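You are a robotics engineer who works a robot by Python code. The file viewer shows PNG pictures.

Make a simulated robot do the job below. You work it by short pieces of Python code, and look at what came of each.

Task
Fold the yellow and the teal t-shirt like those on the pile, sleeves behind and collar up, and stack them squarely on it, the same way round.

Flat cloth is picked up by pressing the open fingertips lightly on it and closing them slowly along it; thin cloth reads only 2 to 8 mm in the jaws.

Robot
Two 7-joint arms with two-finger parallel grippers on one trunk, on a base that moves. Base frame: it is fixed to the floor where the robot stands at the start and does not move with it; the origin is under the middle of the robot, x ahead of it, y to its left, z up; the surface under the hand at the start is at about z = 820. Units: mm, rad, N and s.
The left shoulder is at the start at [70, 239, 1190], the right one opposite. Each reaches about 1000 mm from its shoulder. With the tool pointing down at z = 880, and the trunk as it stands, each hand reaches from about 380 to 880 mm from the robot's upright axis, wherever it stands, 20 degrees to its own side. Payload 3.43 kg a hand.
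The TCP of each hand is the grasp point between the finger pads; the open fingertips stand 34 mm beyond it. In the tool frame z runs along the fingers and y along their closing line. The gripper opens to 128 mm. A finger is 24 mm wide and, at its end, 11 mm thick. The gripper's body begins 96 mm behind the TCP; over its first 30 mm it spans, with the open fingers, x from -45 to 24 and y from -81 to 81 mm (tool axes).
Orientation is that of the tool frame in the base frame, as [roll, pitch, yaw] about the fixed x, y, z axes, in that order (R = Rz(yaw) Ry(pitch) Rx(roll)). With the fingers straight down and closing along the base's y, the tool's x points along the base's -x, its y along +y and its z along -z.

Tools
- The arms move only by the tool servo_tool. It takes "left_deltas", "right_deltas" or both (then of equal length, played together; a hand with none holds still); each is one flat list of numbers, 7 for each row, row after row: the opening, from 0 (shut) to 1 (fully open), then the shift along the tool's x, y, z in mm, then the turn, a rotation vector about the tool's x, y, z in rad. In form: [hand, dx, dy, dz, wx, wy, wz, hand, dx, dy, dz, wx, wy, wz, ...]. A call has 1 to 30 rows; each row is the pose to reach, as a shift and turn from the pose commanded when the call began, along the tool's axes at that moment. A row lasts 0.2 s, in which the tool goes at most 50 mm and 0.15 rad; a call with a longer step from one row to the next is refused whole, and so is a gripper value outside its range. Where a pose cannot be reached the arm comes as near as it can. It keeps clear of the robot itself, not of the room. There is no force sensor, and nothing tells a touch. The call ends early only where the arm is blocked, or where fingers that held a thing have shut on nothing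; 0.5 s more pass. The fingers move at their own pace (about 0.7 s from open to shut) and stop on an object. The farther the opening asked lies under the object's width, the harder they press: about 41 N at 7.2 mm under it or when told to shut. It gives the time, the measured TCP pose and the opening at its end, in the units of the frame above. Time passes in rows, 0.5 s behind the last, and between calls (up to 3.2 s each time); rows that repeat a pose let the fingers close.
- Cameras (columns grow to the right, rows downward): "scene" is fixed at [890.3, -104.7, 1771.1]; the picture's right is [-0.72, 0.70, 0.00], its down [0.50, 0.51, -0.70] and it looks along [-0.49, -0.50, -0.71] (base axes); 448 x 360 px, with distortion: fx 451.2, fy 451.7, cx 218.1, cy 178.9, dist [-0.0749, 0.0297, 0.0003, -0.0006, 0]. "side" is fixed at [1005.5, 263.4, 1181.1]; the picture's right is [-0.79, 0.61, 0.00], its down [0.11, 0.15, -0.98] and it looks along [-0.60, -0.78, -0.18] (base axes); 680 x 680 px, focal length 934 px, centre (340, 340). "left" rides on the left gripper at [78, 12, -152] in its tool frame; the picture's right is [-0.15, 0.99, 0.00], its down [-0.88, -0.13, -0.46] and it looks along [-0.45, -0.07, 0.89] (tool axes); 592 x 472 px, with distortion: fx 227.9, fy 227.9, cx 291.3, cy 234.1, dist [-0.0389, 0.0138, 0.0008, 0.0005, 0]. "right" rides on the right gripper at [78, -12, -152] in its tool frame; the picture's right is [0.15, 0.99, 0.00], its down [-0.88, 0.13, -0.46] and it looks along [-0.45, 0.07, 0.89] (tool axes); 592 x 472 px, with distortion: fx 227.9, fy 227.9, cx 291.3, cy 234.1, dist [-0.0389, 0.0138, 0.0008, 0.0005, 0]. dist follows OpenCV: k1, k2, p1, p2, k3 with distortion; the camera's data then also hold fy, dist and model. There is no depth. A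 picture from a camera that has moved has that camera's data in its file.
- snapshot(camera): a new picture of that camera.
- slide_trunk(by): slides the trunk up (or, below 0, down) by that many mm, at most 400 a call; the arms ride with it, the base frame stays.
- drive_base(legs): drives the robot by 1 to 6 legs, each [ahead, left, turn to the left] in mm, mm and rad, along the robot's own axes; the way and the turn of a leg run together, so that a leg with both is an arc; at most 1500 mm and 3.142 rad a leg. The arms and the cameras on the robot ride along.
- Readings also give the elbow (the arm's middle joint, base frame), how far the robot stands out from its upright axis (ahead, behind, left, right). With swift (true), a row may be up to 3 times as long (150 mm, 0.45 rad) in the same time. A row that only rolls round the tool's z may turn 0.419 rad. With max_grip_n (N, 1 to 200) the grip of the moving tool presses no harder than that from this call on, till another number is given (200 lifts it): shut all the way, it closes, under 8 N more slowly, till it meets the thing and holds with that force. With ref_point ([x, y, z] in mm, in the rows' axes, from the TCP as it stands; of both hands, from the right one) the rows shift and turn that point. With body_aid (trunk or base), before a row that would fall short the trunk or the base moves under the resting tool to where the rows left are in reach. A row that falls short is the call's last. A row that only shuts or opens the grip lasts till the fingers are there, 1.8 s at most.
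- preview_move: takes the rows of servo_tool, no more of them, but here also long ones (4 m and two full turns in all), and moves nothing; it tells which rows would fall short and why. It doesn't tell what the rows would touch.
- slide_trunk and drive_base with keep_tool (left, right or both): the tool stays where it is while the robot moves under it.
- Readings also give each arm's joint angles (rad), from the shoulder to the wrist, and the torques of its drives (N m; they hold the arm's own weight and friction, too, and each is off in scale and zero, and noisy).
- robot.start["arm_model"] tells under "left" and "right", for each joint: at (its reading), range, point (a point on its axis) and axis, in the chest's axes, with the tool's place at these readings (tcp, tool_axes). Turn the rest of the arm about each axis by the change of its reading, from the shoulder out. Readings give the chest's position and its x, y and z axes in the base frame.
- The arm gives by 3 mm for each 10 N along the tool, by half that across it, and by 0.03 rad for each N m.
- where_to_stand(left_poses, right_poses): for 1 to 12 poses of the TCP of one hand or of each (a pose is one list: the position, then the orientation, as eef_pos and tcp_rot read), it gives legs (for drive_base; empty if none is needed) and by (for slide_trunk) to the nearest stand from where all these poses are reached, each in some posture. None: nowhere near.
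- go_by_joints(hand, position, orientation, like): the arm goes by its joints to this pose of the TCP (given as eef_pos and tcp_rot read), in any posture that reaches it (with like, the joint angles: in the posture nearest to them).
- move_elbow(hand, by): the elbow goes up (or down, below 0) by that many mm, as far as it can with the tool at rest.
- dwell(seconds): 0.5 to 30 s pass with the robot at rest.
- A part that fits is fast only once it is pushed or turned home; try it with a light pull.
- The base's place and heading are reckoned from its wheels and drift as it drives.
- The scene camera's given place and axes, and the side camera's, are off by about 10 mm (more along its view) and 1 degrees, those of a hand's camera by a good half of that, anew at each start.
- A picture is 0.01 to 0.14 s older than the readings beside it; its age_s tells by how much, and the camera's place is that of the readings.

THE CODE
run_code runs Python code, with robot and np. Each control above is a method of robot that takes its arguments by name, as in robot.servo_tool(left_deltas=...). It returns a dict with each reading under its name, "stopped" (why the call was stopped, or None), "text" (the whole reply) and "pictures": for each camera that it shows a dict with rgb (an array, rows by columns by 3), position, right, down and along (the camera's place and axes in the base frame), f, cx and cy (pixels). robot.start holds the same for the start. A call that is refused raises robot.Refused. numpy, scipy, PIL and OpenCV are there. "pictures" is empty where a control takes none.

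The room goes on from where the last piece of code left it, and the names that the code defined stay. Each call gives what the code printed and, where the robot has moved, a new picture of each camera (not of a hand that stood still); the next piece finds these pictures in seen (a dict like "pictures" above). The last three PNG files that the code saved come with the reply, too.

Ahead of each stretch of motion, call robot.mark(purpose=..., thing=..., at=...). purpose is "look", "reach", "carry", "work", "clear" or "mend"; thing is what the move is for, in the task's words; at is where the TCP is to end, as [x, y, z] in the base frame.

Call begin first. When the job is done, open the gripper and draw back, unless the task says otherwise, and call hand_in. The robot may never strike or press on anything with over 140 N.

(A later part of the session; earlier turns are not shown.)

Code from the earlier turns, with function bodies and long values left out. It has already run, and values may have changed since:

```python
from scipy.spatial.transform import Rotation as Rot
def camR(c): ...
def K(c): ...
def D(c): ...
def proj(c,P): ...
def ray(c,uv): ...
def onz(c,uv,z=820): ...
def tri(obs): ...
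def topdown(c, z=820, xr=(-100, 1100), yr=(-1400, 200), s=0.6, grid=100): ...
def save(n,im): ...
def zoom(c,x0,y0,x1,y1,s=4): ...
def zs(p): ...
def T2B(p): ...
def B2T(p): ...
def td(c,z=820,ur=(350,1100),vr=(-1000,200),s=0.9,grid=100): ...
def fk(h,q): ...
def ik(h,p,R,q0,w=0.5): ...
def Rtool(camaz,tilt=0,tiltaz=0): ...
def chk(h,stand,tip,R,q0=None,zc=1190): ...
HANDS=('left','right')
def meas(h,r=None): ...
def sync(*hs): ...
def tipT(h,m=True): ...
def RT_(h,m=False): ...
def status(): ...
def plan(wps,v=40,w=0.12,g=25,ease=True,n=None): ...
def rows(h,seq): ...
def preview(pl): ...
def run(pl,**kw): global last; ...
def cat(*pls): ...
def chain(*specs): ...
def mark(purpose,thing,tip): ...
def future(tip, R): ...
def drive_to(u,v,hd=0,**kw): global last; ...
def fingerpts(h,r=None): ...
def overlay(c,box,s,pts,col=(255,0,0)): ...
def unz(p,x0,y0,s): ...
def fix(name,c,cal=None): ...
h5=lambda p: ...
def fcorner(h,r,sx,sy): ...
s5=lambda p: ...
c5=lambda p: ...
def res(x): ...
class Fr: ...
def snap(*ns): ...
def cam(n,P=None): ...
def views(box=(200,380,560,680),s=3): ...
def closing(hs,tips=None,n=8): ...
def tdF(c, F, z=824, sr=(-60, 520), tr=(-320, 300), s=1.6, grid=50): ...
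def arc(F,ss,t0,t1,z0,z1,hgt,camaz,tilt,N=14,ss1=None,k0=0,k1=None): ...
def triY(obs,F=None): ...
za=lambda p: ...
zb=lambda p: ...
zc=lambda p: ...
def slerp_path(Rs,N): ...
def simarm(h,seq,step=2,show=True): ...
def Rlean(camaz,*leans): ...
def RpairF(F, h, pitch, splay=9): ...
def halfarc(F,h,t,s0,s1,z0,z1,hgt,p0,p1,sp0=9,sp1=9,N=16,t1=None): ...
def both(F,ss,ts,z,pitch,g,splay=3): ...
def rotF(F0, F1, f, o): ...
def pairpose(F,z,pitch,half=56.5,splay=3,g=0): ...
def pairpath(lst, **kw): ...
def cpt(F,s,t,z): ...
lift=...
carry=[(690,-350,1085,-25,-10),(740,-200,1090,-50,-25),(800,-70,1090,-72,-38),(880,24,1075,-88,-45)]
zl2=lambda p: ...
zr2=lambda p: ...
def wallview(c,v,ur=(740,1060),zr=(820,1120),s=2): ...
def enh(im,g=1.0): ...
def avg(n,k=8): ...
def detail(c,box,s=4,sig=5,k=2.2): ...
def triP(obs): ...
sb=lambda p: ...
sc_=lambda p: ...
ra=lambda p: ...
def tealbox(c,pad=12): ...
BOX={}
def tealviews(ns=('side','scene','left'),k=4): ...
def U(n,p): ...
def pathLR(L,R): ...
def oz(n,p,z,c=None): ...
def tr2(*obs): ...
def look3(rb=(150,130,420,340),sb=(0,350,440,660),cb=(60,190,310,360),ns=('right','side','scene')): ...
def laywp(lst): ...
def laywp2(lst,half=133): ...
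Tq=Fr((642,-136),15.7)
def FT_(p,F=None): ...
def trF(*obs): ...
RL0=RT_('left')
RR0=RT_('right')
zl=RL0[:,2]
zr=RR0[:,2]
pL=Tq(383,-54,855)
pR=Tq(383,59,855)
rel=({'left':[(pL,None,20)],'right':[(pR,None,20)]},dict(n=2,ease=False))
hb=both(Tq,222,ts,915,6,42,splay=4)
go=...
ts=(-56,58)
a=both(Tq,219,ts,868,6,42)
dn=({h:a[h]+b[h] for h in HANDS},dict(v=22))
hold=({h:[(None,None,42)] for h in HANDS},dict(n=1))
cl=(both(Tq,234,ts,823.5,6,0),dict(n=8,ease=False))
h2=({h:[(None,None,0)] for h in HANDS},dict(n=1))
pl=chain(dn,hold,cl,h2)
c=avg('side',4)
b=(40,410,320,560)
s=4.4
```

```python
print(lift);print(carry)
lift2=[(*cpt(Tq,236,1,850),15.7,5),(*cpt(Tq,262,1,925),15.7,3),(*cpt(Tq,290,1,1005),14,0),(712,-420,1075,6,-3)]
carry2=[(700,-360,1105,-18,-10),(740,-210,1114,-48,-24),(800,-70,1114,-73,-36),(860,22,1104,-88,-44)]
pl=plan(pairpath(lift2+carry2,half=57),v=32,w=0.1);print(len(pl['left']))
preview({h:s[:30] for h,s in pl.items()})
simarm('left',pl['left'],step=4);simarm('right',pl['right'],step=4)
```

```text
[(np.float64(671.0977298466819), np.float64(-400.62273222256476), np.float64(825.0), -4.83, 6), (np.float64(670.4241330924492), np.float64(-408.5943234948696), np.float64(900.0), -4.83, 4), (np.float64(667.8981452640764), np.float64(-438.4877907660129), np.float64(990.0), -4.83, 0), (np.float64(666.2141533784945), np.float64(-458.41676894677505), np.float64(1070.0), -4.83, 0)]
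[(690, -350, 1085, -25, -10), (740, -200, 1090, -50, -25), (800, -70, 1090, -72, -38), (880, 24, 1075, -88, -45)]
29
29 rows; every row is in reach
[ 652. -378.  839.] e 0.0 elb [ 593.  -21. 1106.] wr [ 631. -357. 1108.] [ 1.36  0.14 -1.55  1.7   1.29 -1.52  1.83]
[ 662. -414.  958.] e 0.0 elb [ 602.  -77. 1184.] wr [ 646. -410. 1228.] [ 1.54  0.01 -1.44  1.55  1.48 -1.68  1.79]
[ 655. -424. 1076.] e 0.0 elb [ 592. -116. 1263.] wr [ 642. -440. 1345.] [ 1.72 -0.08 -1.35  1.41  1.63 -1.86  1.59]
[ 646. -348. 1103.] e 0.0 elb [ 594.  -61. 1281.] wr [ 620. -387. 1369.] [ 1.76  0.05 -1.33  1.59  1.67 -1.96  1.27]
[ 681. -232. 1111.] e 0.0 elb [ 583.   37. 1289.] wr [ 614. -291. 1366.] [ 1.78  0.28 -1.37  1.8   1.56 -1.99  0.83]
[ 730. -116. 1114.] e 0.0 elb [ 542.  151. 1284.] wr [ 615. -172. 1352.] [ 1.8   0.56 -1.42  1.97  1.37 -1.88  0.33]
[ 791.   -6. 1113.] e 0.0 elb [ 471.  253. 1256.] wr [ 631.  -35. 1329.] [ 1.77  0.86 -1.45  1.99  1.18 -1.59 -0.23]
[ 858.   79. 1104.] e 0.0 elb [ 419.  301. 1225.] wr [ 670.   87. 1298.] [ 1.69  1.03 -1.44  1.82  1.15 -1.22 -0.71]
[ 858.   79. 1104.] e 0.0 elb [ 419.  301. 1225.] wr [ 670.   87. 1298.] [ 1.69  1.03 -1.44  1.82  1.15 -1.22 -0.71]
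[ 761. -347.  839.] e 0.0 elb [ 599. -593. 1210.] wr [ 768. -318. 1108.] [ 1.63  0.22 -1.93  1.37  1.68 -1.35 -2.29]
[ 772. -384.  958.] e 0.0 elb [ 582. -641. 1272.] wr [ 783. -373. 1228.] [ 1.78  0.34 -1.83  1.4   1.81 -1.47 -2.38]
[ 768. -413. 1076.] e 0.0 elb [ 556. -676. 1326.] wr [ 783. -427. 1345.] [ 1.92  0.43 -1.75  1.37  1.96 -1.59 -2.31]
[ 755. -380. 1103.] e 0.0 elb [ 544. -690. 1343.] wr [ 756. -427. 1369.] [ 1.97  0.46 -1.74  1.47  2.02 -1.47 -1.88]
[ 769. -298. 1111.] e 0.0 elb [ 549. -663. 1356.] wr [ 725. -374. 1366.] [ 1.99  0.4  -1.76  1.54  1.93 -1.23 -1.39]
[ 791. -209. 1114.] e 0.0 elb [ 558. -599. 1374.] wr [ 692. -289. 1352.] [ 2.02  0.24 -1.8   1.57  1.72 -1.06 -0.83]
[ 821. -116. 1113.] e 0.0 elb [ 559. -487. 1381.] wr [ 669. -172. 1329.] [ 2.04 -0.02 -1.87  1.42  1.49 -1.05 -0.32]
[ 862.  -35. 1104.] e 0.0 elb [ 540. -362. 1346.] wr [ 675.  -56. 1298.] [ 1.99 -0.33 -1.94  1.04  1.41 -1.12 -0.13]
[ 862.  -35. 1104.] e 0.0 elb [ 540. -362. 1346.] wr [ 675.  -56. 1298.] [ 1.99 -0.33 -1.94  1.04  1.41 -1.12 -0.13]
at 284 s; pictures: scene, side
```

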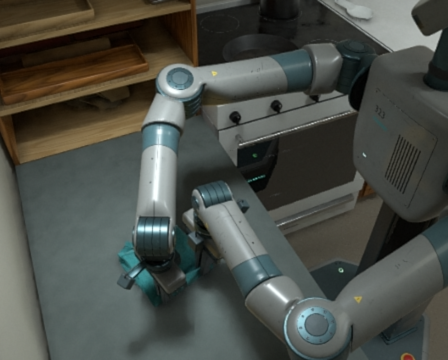

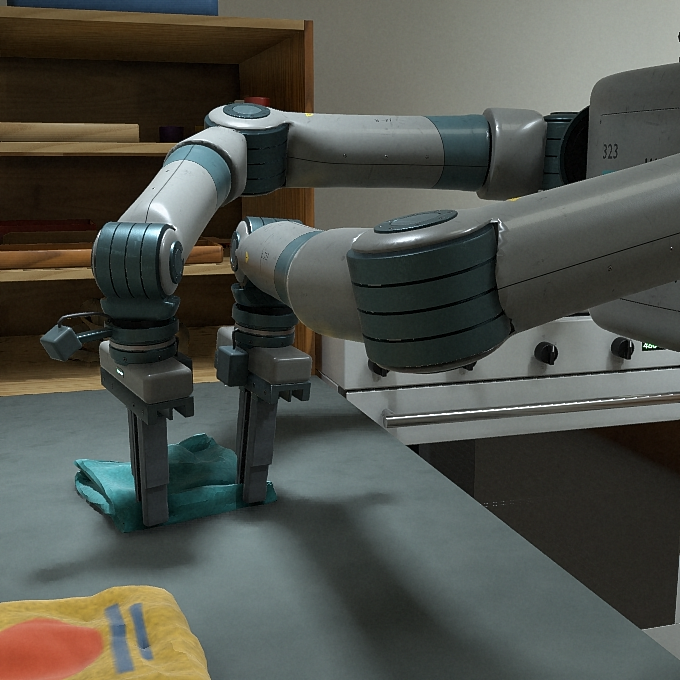

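```python
mark('carry','folded teal t-shirt',(860,22,1104))
run(pl);status();snap()
c=avg('side',2);b=(0,200,380,680);s=2.2;BOX['side']=(b[0],b[1],s);save('a',detail(c,b,s,sig=7,k=1.5))
```

```text
left tip [ 857.6   79.2 1104. ] cmd [ 858.   79. 1104.] w 6.5 z [ 0.7  -0.03 -0.72] x [-0.    1.   -0.04] elb [ 408.  301. 1261.] 
    q [1.866, 1.044, -1.679, 1.845, 1.185, -1.126, -0.653] tq [28.5, -3.7, 12.47, -3.1, -1.1, 0.89, -0.4]
right tip [ 862.2  -34.7 1103.9] cmd [ 862.  -35. 1104.] w 7.0 z [ 0.69  0.08 -0.72] x [ 0.07 -1.   -0.04] elb [ 533. -362. 1361.] 
    q [2.044, -0.337, -2.0, 1.07, 1.473, -1.077, -0.106] tq [25.71, 6.89, 6.05, -5.85, -0.83, -0.1, -0.11]
t 291.3 stopped None chest [ 110. -290. 1194.]
at 292 s; pictures: scene, right, left, side, a.png
```

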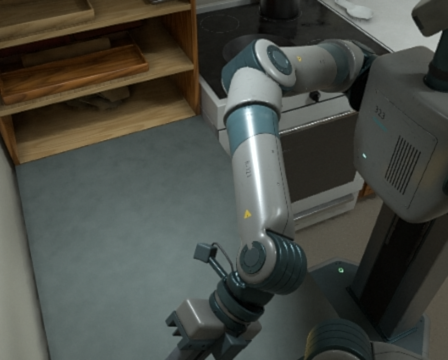

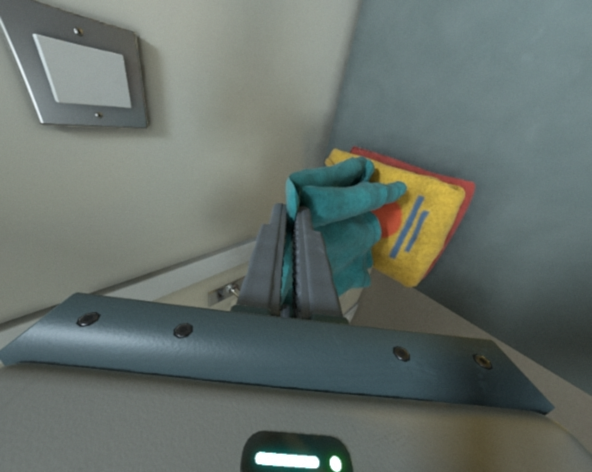

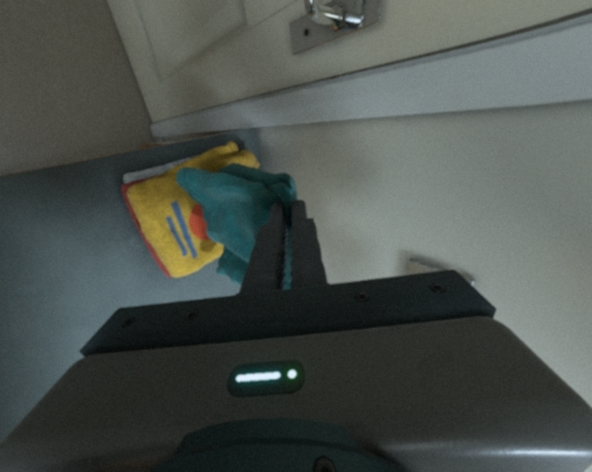

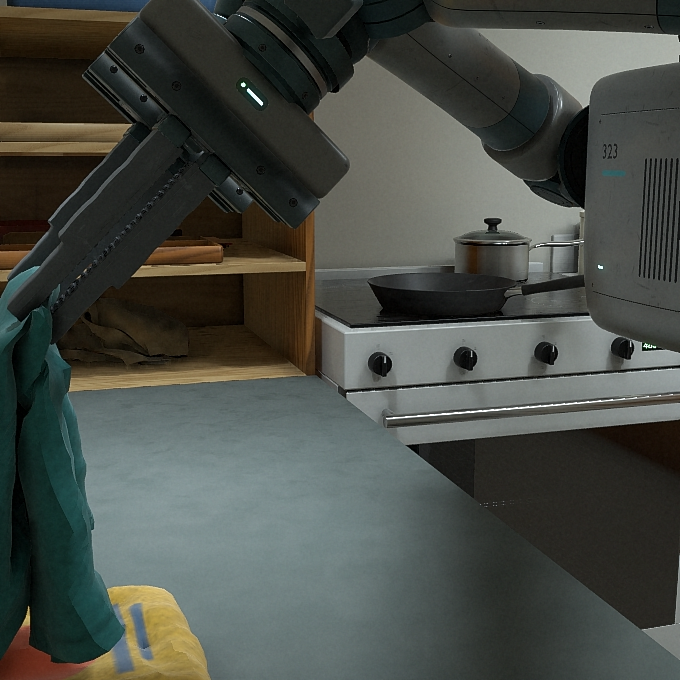

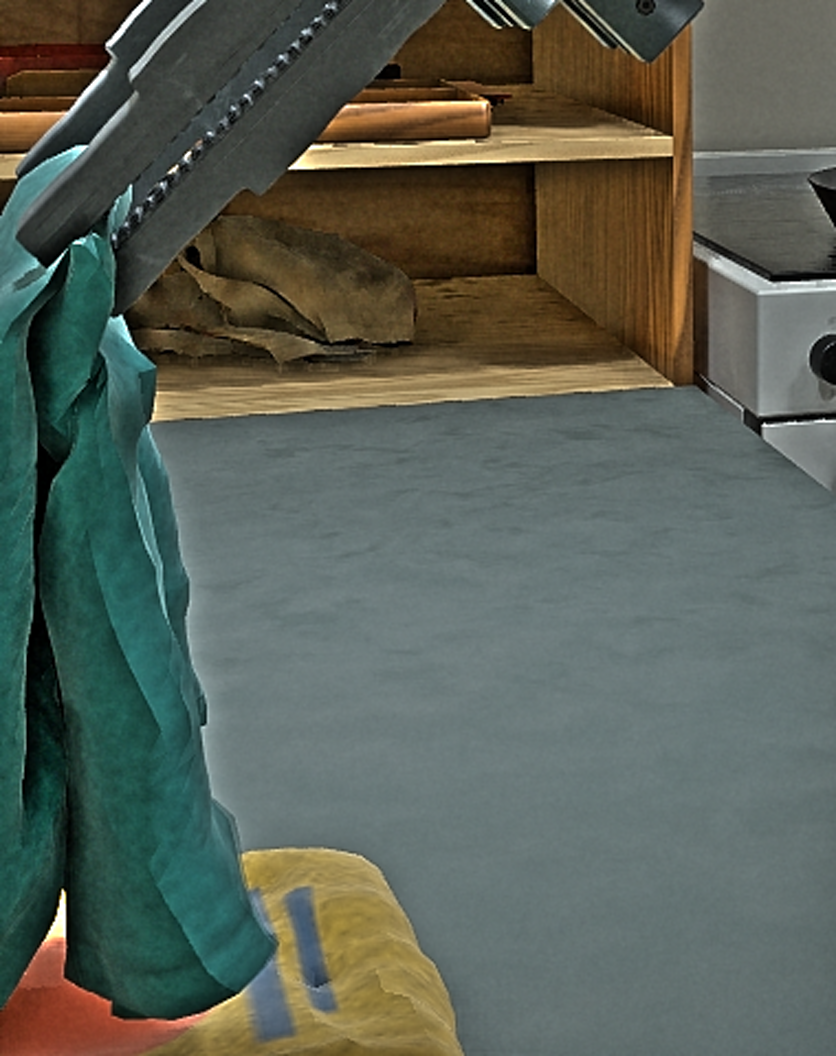

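```python
c=avg('left',6);b=(110,120,310,310);s=5.8;BOX['left']=(b[0],b[1],s);save('a',detail(c,b,s,sig=7,k=1.8))
c=avg('right',6);b=(275,130,490,330);s=5.5;BOX['right']=(b[0],b[1],s);save('b',detail(c,b,s,sig=7,k=1.8))
c=avg('side',6);b=(0,480,230,680);s=5;BOX['side']=(b[0],b[1],s);save('c',detail(c,b,s,sig=7,k=1.8))
```

```text
at 292 s; pictures: a.png, b.png, c.png
```

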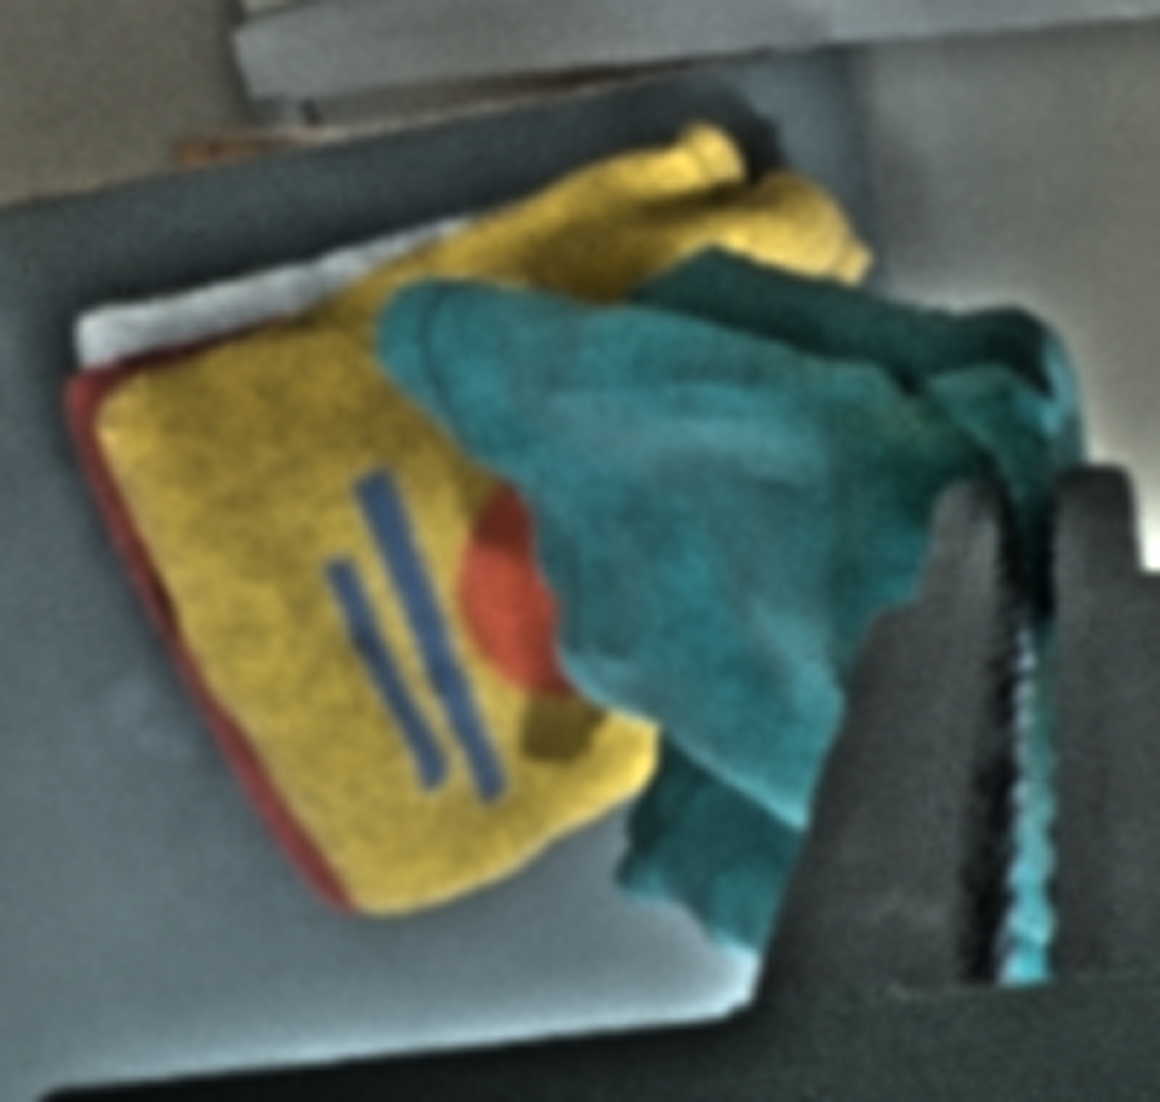

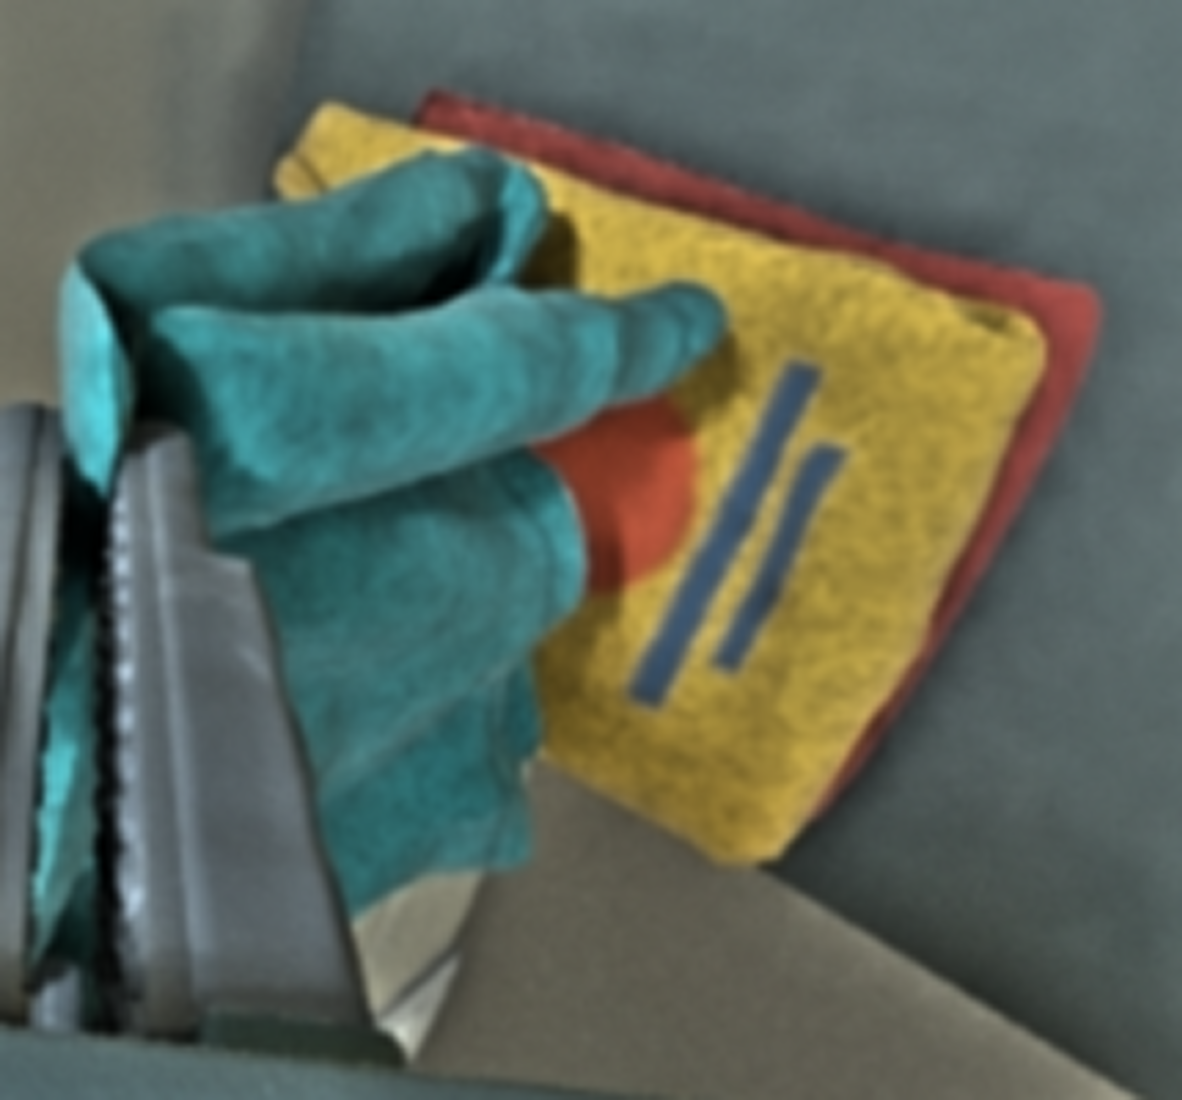

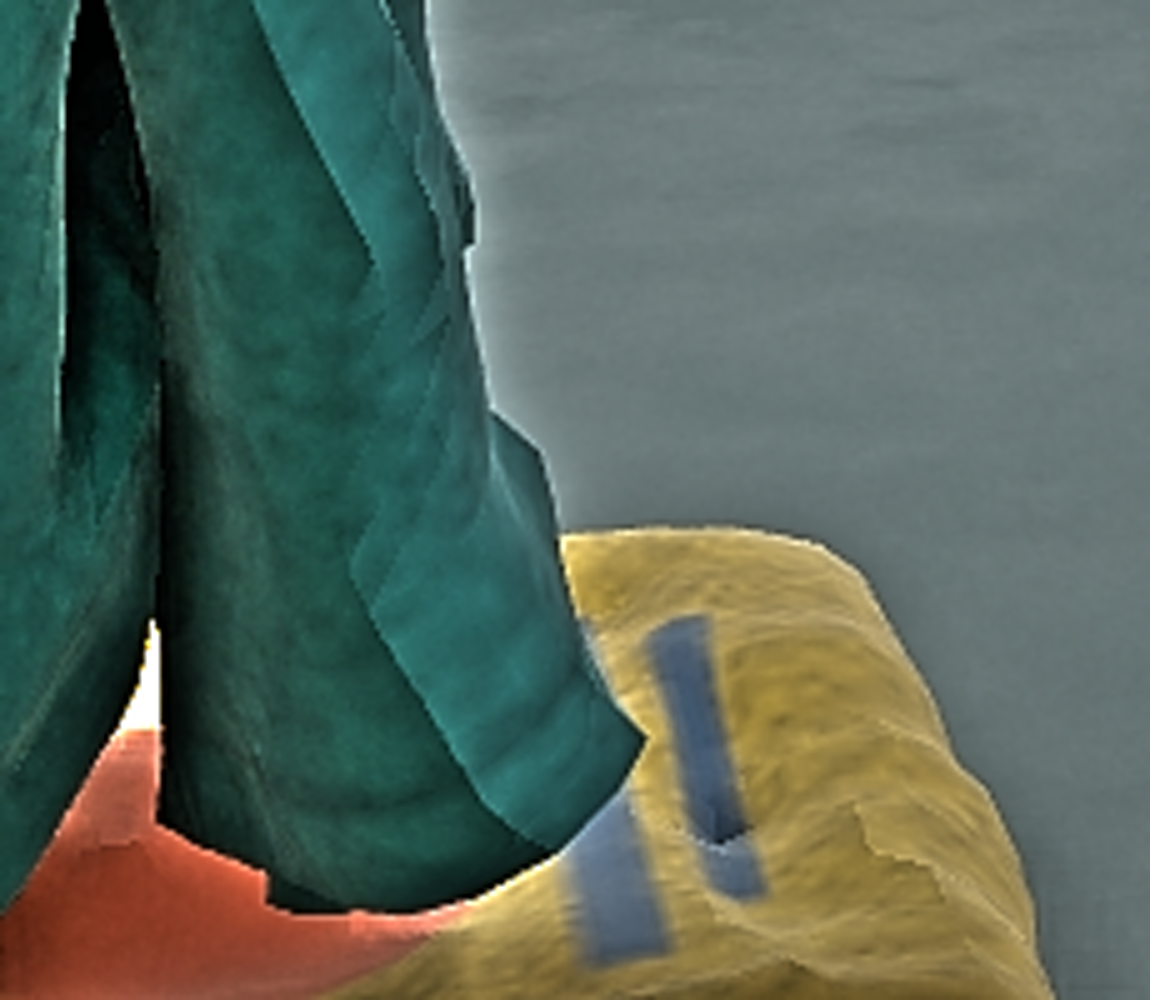

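```python
for nm,obs in [('hem L',[('left',(385,325)),('side',(645,738))]),('hem L3',[('left',(385,325)),('side',(645,738)),('right',(525,860))]),('hem R',[('right',(720,310)),('left',(620,875))]),('hem mid',[('right',(583,560)),('left',(560,650))]),
  ('sh L',[('left',(712,250)),('side',(0,915))]),
  ('yel nl',[('left',(100,415)),('right',(750,860))]),('yel nr',[('left',(380,912)),('right',(1040,340))]),('red nr',[('left',(350,905)),('right',(1098,292))]),
  ('blue1',[('left',(490,798)),('right',(805,365))]),('blue2',[('left',(372,478)),('right',(645,700)),('side',(625,965))])]:
    print(nm,tr2(*obs))
for p in [(70,385),(80,320),(470,215),(700,128),(800,178),(868,258)]: print('left',p,[oz('left',p,z).round() for z in (835,850,875)])
for p in [(430,93),(330,103),(280,175),(1098,292)]: print('right',p,[oz('right',p,z).round() for z in (850,875)])
```

```text
hem L (array([819., 110., 943.]), array([1.2, 1.2]))
hem L3 (array([818., 106., 939.]), array([3.8, 1.7, 3.4]))
hem R (array([832., -53., 930.]), array([1.2, 1.2]))
hem mid (array([837.,  18., 931.]), array([0.5, 0.5]))
sh L (array([892., 108., 939.]), array([10.4, 10.4]))
yel nl (array([770.,  97., 887.]), array([0.8, 0.8]))
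yel nr (array([778., -60., 876.]), array([2.6, 2.6]))
red nr (array([775., -69., 847.]), array([2.8, 2.8]))
blue1 (array([818., -37., 884.]), array([0.5, 0.5]))
blue2 (array([817.,  66., 892.]), array([1.2, 2.2, 1. ]))
left (70, 385) [array([772.,  97., 835.]), array([770., 100., 850.]), array([768., 104., 875.])]
left (80, 320) [array([780., 112., 835.]), array([778., 114., 850.]), array([775., 117., 875.])]
left (470, 215) [array([885., 115., 835.]), array([879., 117., 850.]), array([870., 119., 875.])]
left (700, 128) [array([967., 125., 835.]), array([958., 126., 850.]), array([944., 128., 875.])]
left (800, 178) [array([1001.,  102.,  835.]), array([991., 105., 850.]), array([975., 108., 875.])]
left (868, 258) [array([1023.,   69.,  835.]), array([1013.,   73.,  850.]), array([995.,  78., 875.])]
right (430, 93) [array([964., -67., 850.]), array([950., -71., 875.])]
right (330, 103) [array([1000.,  -55.,  850.]), array([984., -59., 875.])]
right (280, 175) [array([1013.,  -26.,  850.]), array([996., -32., 875.])]
right (1098, 292) [array([772., -70., 850.]), array([770., -73., 875.])]
at 292 s; pictures: none, as the robot has not moved
```

```python
mark('carry','folded teal t-shirt',(860,22,1104))
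drive_to(145,-190,0,keep_tool='both');status()
layT=[(940,21,1106,-88,-48),(992,21,1098,-88,-52),(1001,21,1078,-88,-52),(982,21,1058,-88,-52),(942,20,1042,-88,-53),(900,19,1035,-88,-53),(860,18,1015,-88,-54),(828,17,981,-88,-57),(806,16,945,-88,-60),(794,15,921,-88,-61),(787,15,907,-88,-62)]
pl=plan(pairpath(layT,half=57),v=22,w=0.1);print(len(pl['left']));preview(pl)
simarm('left',pl['left'],step=4);simarm('right',pl['right'],step=4)
```

```text
base [ 144.1 -190.     0. ] 0.2329560679865997 None
left tip [ 857.4   78.1 1103.7] cmd [ 857.4   78.1 1103.7] w 6.5 z [ 0.7  -0.03 -0.72] x [-0.    1.   -0.04] elb [ 486.  369. 1277.] 
    q [1.874, 0.916, -1.667, 2.032, 1.1, -1.265, -0.351] tq [29.34, -1.49, 11.51, -4.1, -1.12, 0.51, -0.46]
right tip [ 862.   -35.4 1104. ] cmd [ 862.   -35.4 1104. ] w 7.0 z [ 0.69  0.07 -0.72] x [ 0.07 -1.   -0.03] elb [ 578. -364. 1411.] 
    q [2.138, -0.082, -2.007, 1.538, 1.353, -1.082, 0.12] tq [25.44, 5.48, 7.02, -5.03, -0.9, -0.24, 0.0]
t 295.5 stopped None chest [ 148. -188. 1194.]
22
22 rows; every row is in reach
[ 868.   78. 1104.] e 0.0 elb [ 495.  368. 1274.] wr [ 679.   85. 1296.] [ 1.86  0.89 -1.67  1.99  1.09 -1.25 -0.37]
[ 954.   78. 1104.] e 0.0 elb [ 527.  339. 1264.] wr [ 749.   85. 1280.] [ 1.81  0.8  -1.68  1.75  1.01 -1.11 -0.45]
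[ 980.   78. 1058.] e 0.0 elb [ 537.  332. 1235.] wr [ 768.   85. 1224.] [ 1.71  0.78 -1.7   1.71  0.87 -1.02 -0.39]
[ 899.   76. 1035.] e 0.0 elb [ 504.  369. 1219.] wr [ 683.   83. 1197.] [ 1.68  0.89 -1.7   2.01  0.72 -1.14 -0.22]
[832.  74. 987.] e 0.0 elb [ 480.  390. 1182.] wr [ 607.   80. 1136.] [ 1.55  0.97 -1.73  2.24  0.46 -1.24 -0.04]
[790.  72. 916.] e 0.0 elb [ 465.  395. 1125.] wr [ 553.   78. 1046.] [ 1.34  0.99 -1.79  2.33  0.08 -1.3   0.11]
[785.  72. 907.] e 0.0 elb [ 464.  395. 1118.] wr [ 547.   78. 1034.] [ 1.31  0.99 -1.8   2.33  0.03 -1.31  0.13]
[ 873.  -36. 1104.] e 0.0 elb [ 583. -359. 1405.] wr [ 684.  -55. 1297.] [ 2.12 -0.08 -2.02  1.5   1.34 -1.06  0.1 ]
[ 958.  -36. 1104.] e 0.0 elb [ 599. -344. 1368.] wr [ 754.  -57. 1280.] [ 2.03 -0.12 -2.07  1.26  1.29 -0.97 -0.04]
[ 984.  -36. 1058.] e 0.0 elb [ 611. -334. 1333.] wr [ 772.  -57. 1224.] [ 1.95 -0.14 -2.12  1.21  1.16 -0.92  0.04]
[ 903.  -38. 1035.] e 0.0 elb [ 606. -349. 1353.] wr [ 688.  -60. 1197.] [ 1.99 -0.11 -2.12  1.54  1.   -1.05  0.34]
[836. -40. 987.] e 0.0 elb [ 611. -336. 1334.] wr [ 612.  -62. 1136.] [ 1.95 -0.14 -2.15  1.76  0.81 -1.23  0.61]
[794. -42. 916.] e 0.0 elb [ 618. -305. 1276.] wr [ 558.  -64. 1046.] [ 1.82 -0.22 -2.24  1.84  0.63 -1.42  0.82]
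[789. -42. 907.] e 0.0 elb [ 619. -300. 1267.] wr [ 552.  -64. 1034.] [ 1.8  -0.23 -2.26  1.84  0.61 -1.44  0.84]
at 296 s; pictures: scene, side
```

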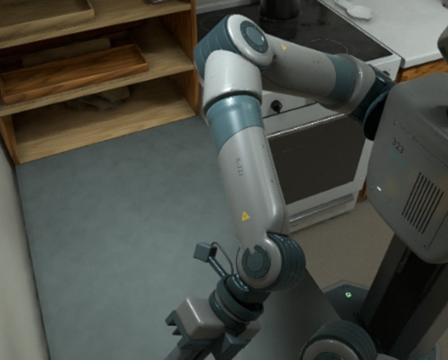

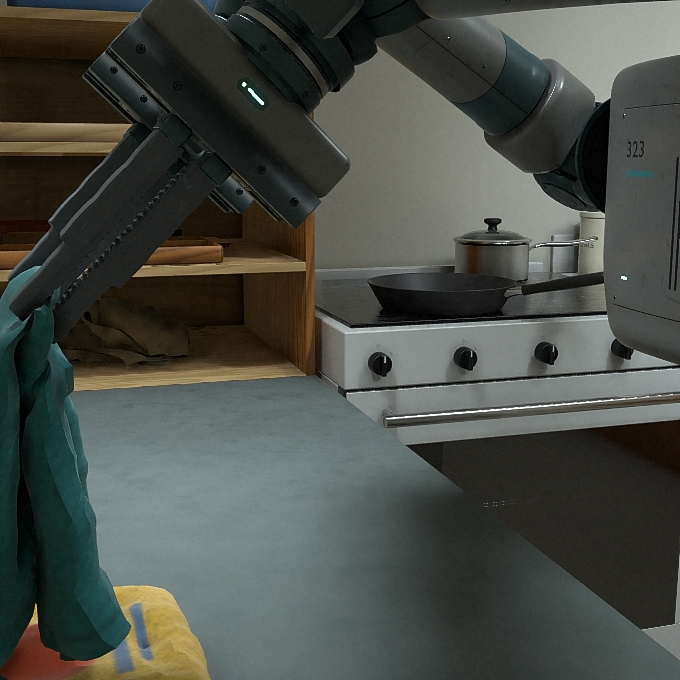

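```python
layT=[(940,21,1106,-88,-48),(992,21,1098,-88,-52),(1002,21,1072,-88,-52),(988,21,1053,-88,-52),(945,20,1042,-88,-53),(900,19,1032,-88,-53),(860,18,1013,-88,-54),(828,17,981,-88,-57),(806,16,945,-88,-60),(794,15,921,-88,-61),(787,15,907,-88,-62)]
mark('carry','folded teal t-shirt',(787,15,907))
pl=plan(pairpath(layT[:7],half=57),v=22,w=0.1)
run(pl);status();snap()
c=avg('left',3);b=(90,60,330,310);s=4.4;BOX['left']=(b[0],b[1],s);save('a',detail(c,b,s,sig=7,k=1.6))
c=avg('right',3);b=(260,60,520,330);s=4.1;BOX['right']=(b[0],b[1],s);save('b',detail(c,b,s,sig=7,k=1.6))
```

```text
left tip [ 858.2   74.4 1013.2] cmd [ 858.   75. 1013.] w 6.5 z [ 0.81 -0.02 -0.59] x [ 0.    1.   -0.03] elb [ 485.  380. 1207.] 
    q [1.646, 0.953, -1.719, 2.166, 0.621, -1.201, -0.115] tq [29.28, 0.22, 10.37, -1.9, -1.51, 0.27, -0.58]
right tip [ 861.5  -39.5 1013. ] cmd [ 862.  -39. 1013.] w 7.0 z [ 0.81  0.08 -0.59] x [ 0.07 -1.   -0.03] elb [ 601. -345. 1356.] 
    q [2.012, -0.131, -2.135, 1.684, 0.937, -1.136, 0.503] tq [24.72, 4.07, 7.41, -4.72, -0.71, -0.58, -0.19]
t 299.4 stopped None chest [ 148. -188. 1191.]
at 300 s; pictures: scene, right, left, side, a.png, b.png
```

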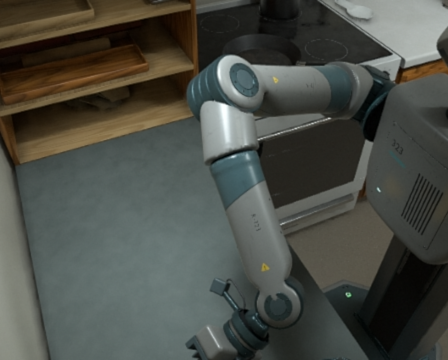

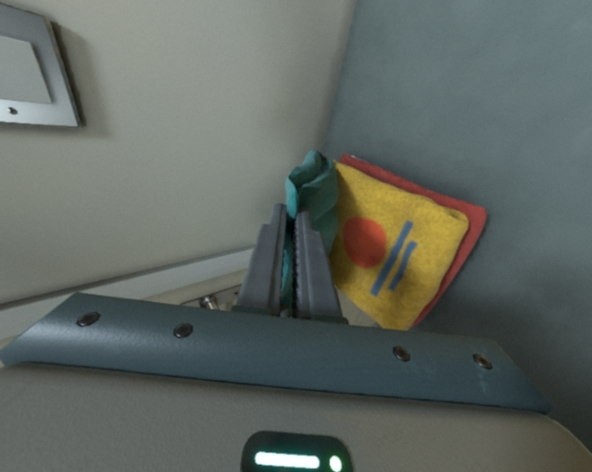

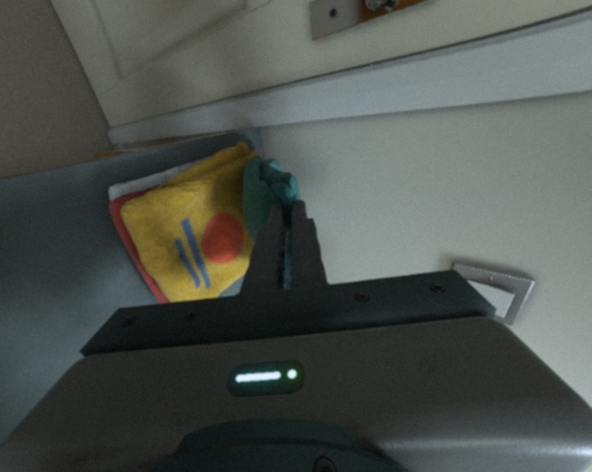

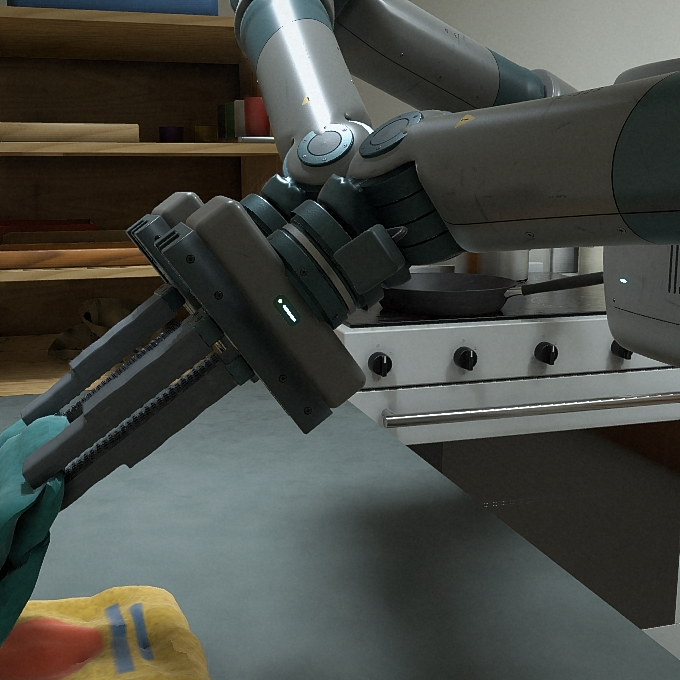

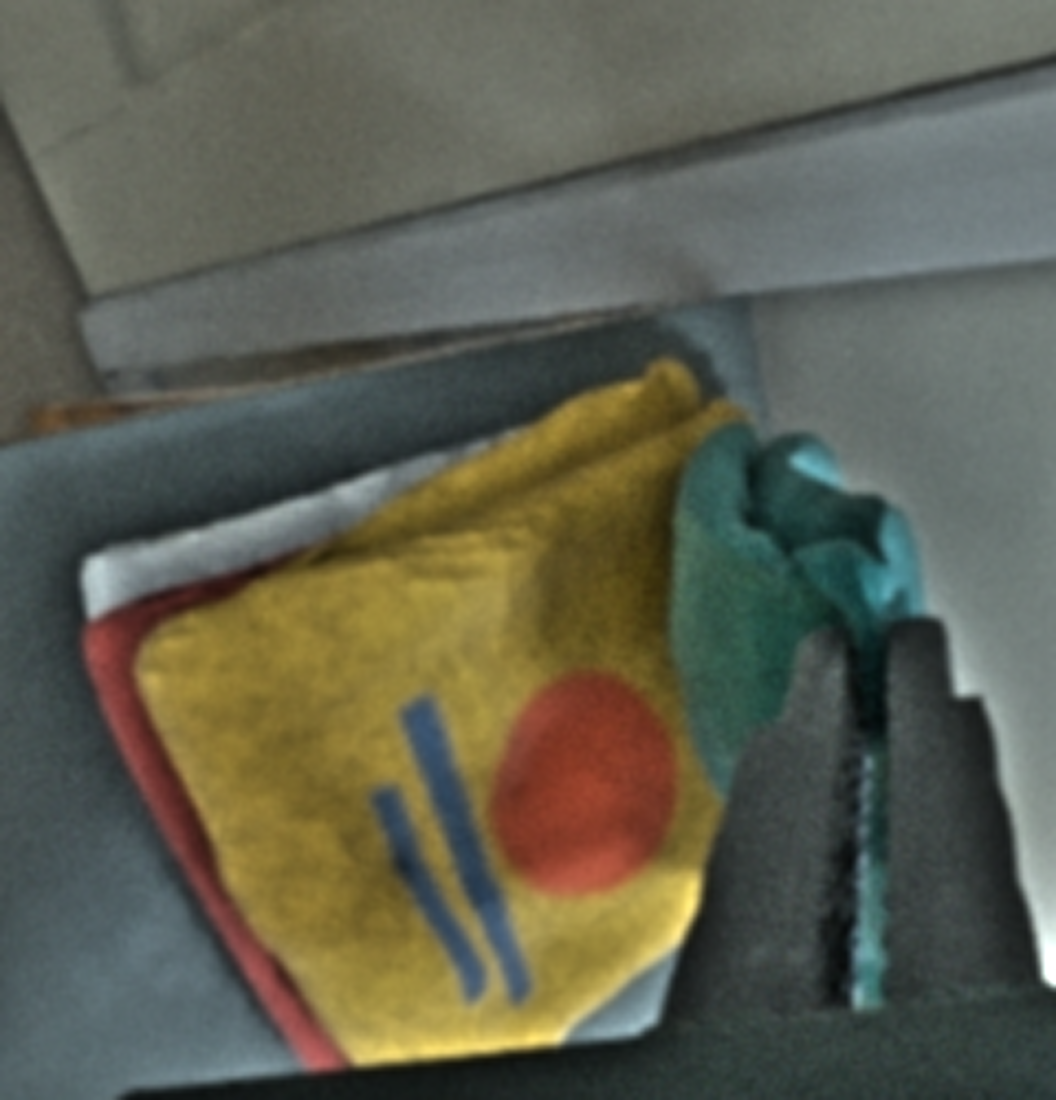

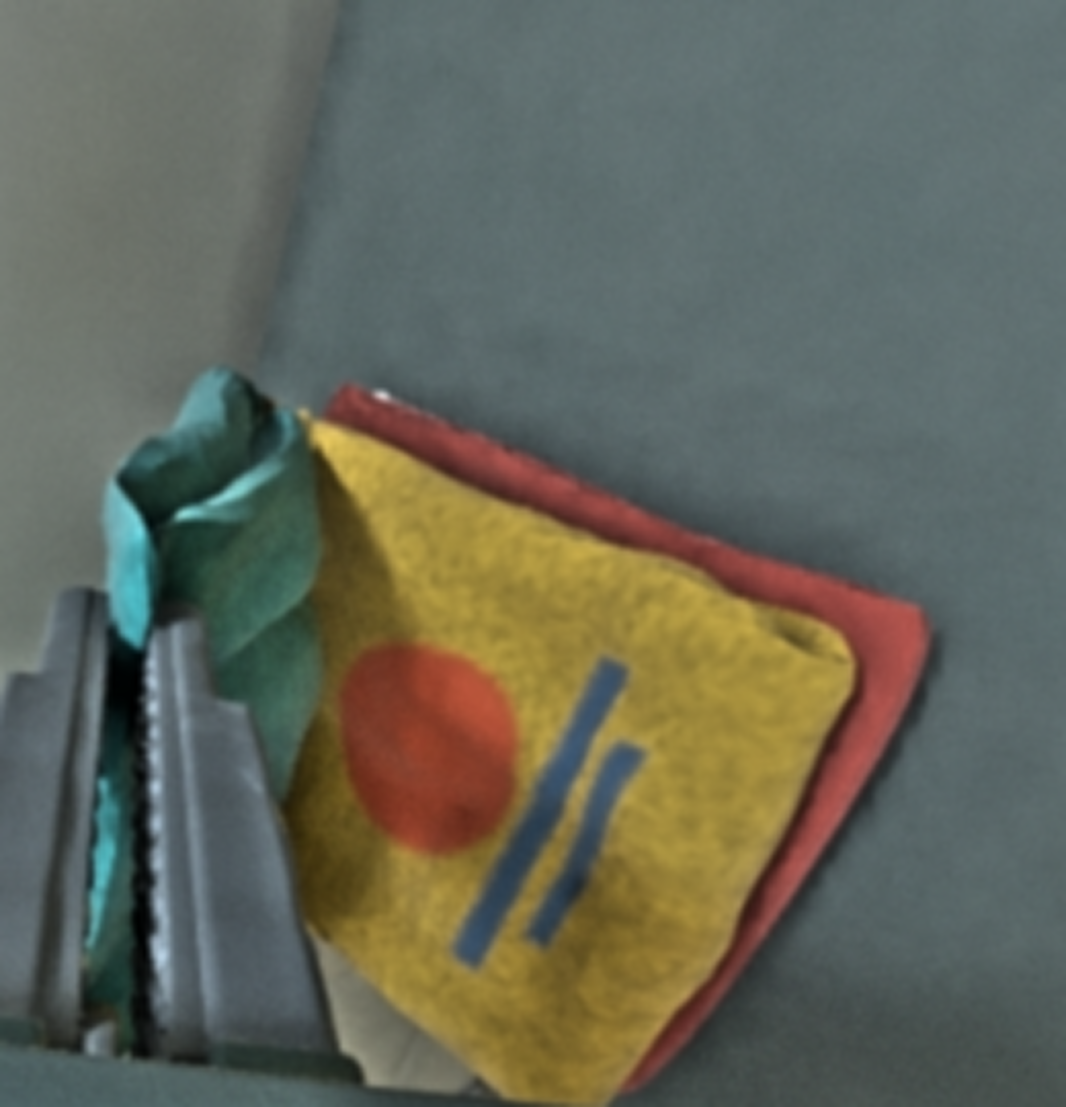

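```python
for nm,obs in [('blue1',[('left',(520,1000)),('right',(613,662))]),('blue2',[('left',(415,703)),('right',(467,963))]),('yel nl',[('left',(138,660)),('right',(560,1100))])]:
    print(nm,tr2(*obs))
for p in [(88,635),(200,880),(310,1065)]: print('left red',p,[oz('left',p,z).round() for z in (847,)])
for p in [(138,660),(230,900),(350,1060)]: print('left yel',p,[oz('left',p,z).round() for z in (878,)])
for p in [(925,612),(800,870),(345,385)]: print('right red',p,[oz('right',p,z).round() for z in (847,)])
for p in [(852,660),(740,910),(600,545),(305,412)]: print('right yel',p,[oz('right',p,z).round() for z in (876,)])
for p in [(222,368),(290,410)]: print('right teal',p,[oz('right',p,z).round() for z in (895,915)])
for p in [(735,425),(805,435)]: print('left teal',p,[oz('left',p,z).round() for z in (895,915)])
```

```text
blue1 (array([818., -37., 886.]), array([0.3, 0.3]))
blue2 (array([816.,  67., 894.]), array([1.7, 1.7]))
yel nl (array([773.,  96., 878.]), array([2.8, 2.8]))
left red (88, 635) [array([770.,  98., 847.])]
left red (200, 880) [array([767.,  30., 847.])]
left red (310, 1065) [array([769., -39., 847.])]
left yel (138, 660) [array([770.,  96., 878.])]
left yel (230, 900) [array([764.,  35., 878.])]
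left yel (350, 1060) [array([771., -24., 878.])]
right red (925, 612) [array([773., -68., 847.])]
right red (800, 870) [array([764.,   5., 847.])]
right red (345, 385) [array([964., -67., 847.])]
right yel (852, 660) [array([774., -59., 876.])]
right yel (740, 910) [array([765.,   9., 876.])]
right yel (600, 545) [array([838., -60., 876.])]
right yel (305, 412) [array([953., -61., 876.])]
right teal (222, 368) [array([978., -68., 895.]), array([956., -74., 915.])]
right teal (290, 410) [array([942., -64., 895.]), array([923., -70., 915.])]
left teal (735, 425) [array([947., 108., 895.]), array([927., 112., 915.])]
left teal (805, 435) [array([979.,  97., 895.]), array([957., 102., 915.])]
at 300 s; pictures: none, as the robot has not moved
```

```python
layB=[(828,18,981,-88,-57),(806,17,945,-88,-60),(794,16.5,921,-88,-61),(787,16.5,906,-88,-62)]
pl=plan(pairpath(layB,half=57),v=20,w=0.1)
run(pl);status();snap()
c=avg('left',3);b=(170,90,400,310);s=4.8;BOX['left']=(b[0],b[1],s);save('a',detail(c,b,s,sig=7,k=1.6))
c=avg('right',3);b=(190,90,420,330);s=4.6;BOX['right']=(b[0],b[1],s);save('b',detail(c,b,s,sig=7,k=1.6))
c=avg('side',3);b=(0,500,300,680);s=4;BOX['side']=(b[0],b[1],s);save('c',detail(c,b,s,sig=7,k=1.6))
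```

```text
left tip [784.8  72.5 905.9] cmd [785.   73.5 906. ] w 6.5 z [ 0.88 -0.02 -0.47] x [ 0.01  1.   -0.03] elb [ 461.  392. 1124.] 
    q [1.316, 0.995, -1.82, 2.339, 0.019, -1.306, 0.147] tq [24.37, 4.0, 9.38, -1.13, -1.41, 0.29, -0.37]
right tip [788.9 -40.9 906.1] cmd [789.  -40.5 906. ] w 7.0 z [ 0.88  0.09 -0.47] x [ 0.08 -1.   -0.03] elb [ 632. -335. 1223.] 
    q [1.674, -0.155, -2.133, 1.843, 0.515, -1.543, 0.688] tq [23.48, 1.73, 8.1, -1.46, -0.91, -0.59, -0.09]
t 301.8 stopped None chest [ 147. -188. 1197.]
at 302 s; pictures: scene, right, left, side, a.png, b.png, c.png
```

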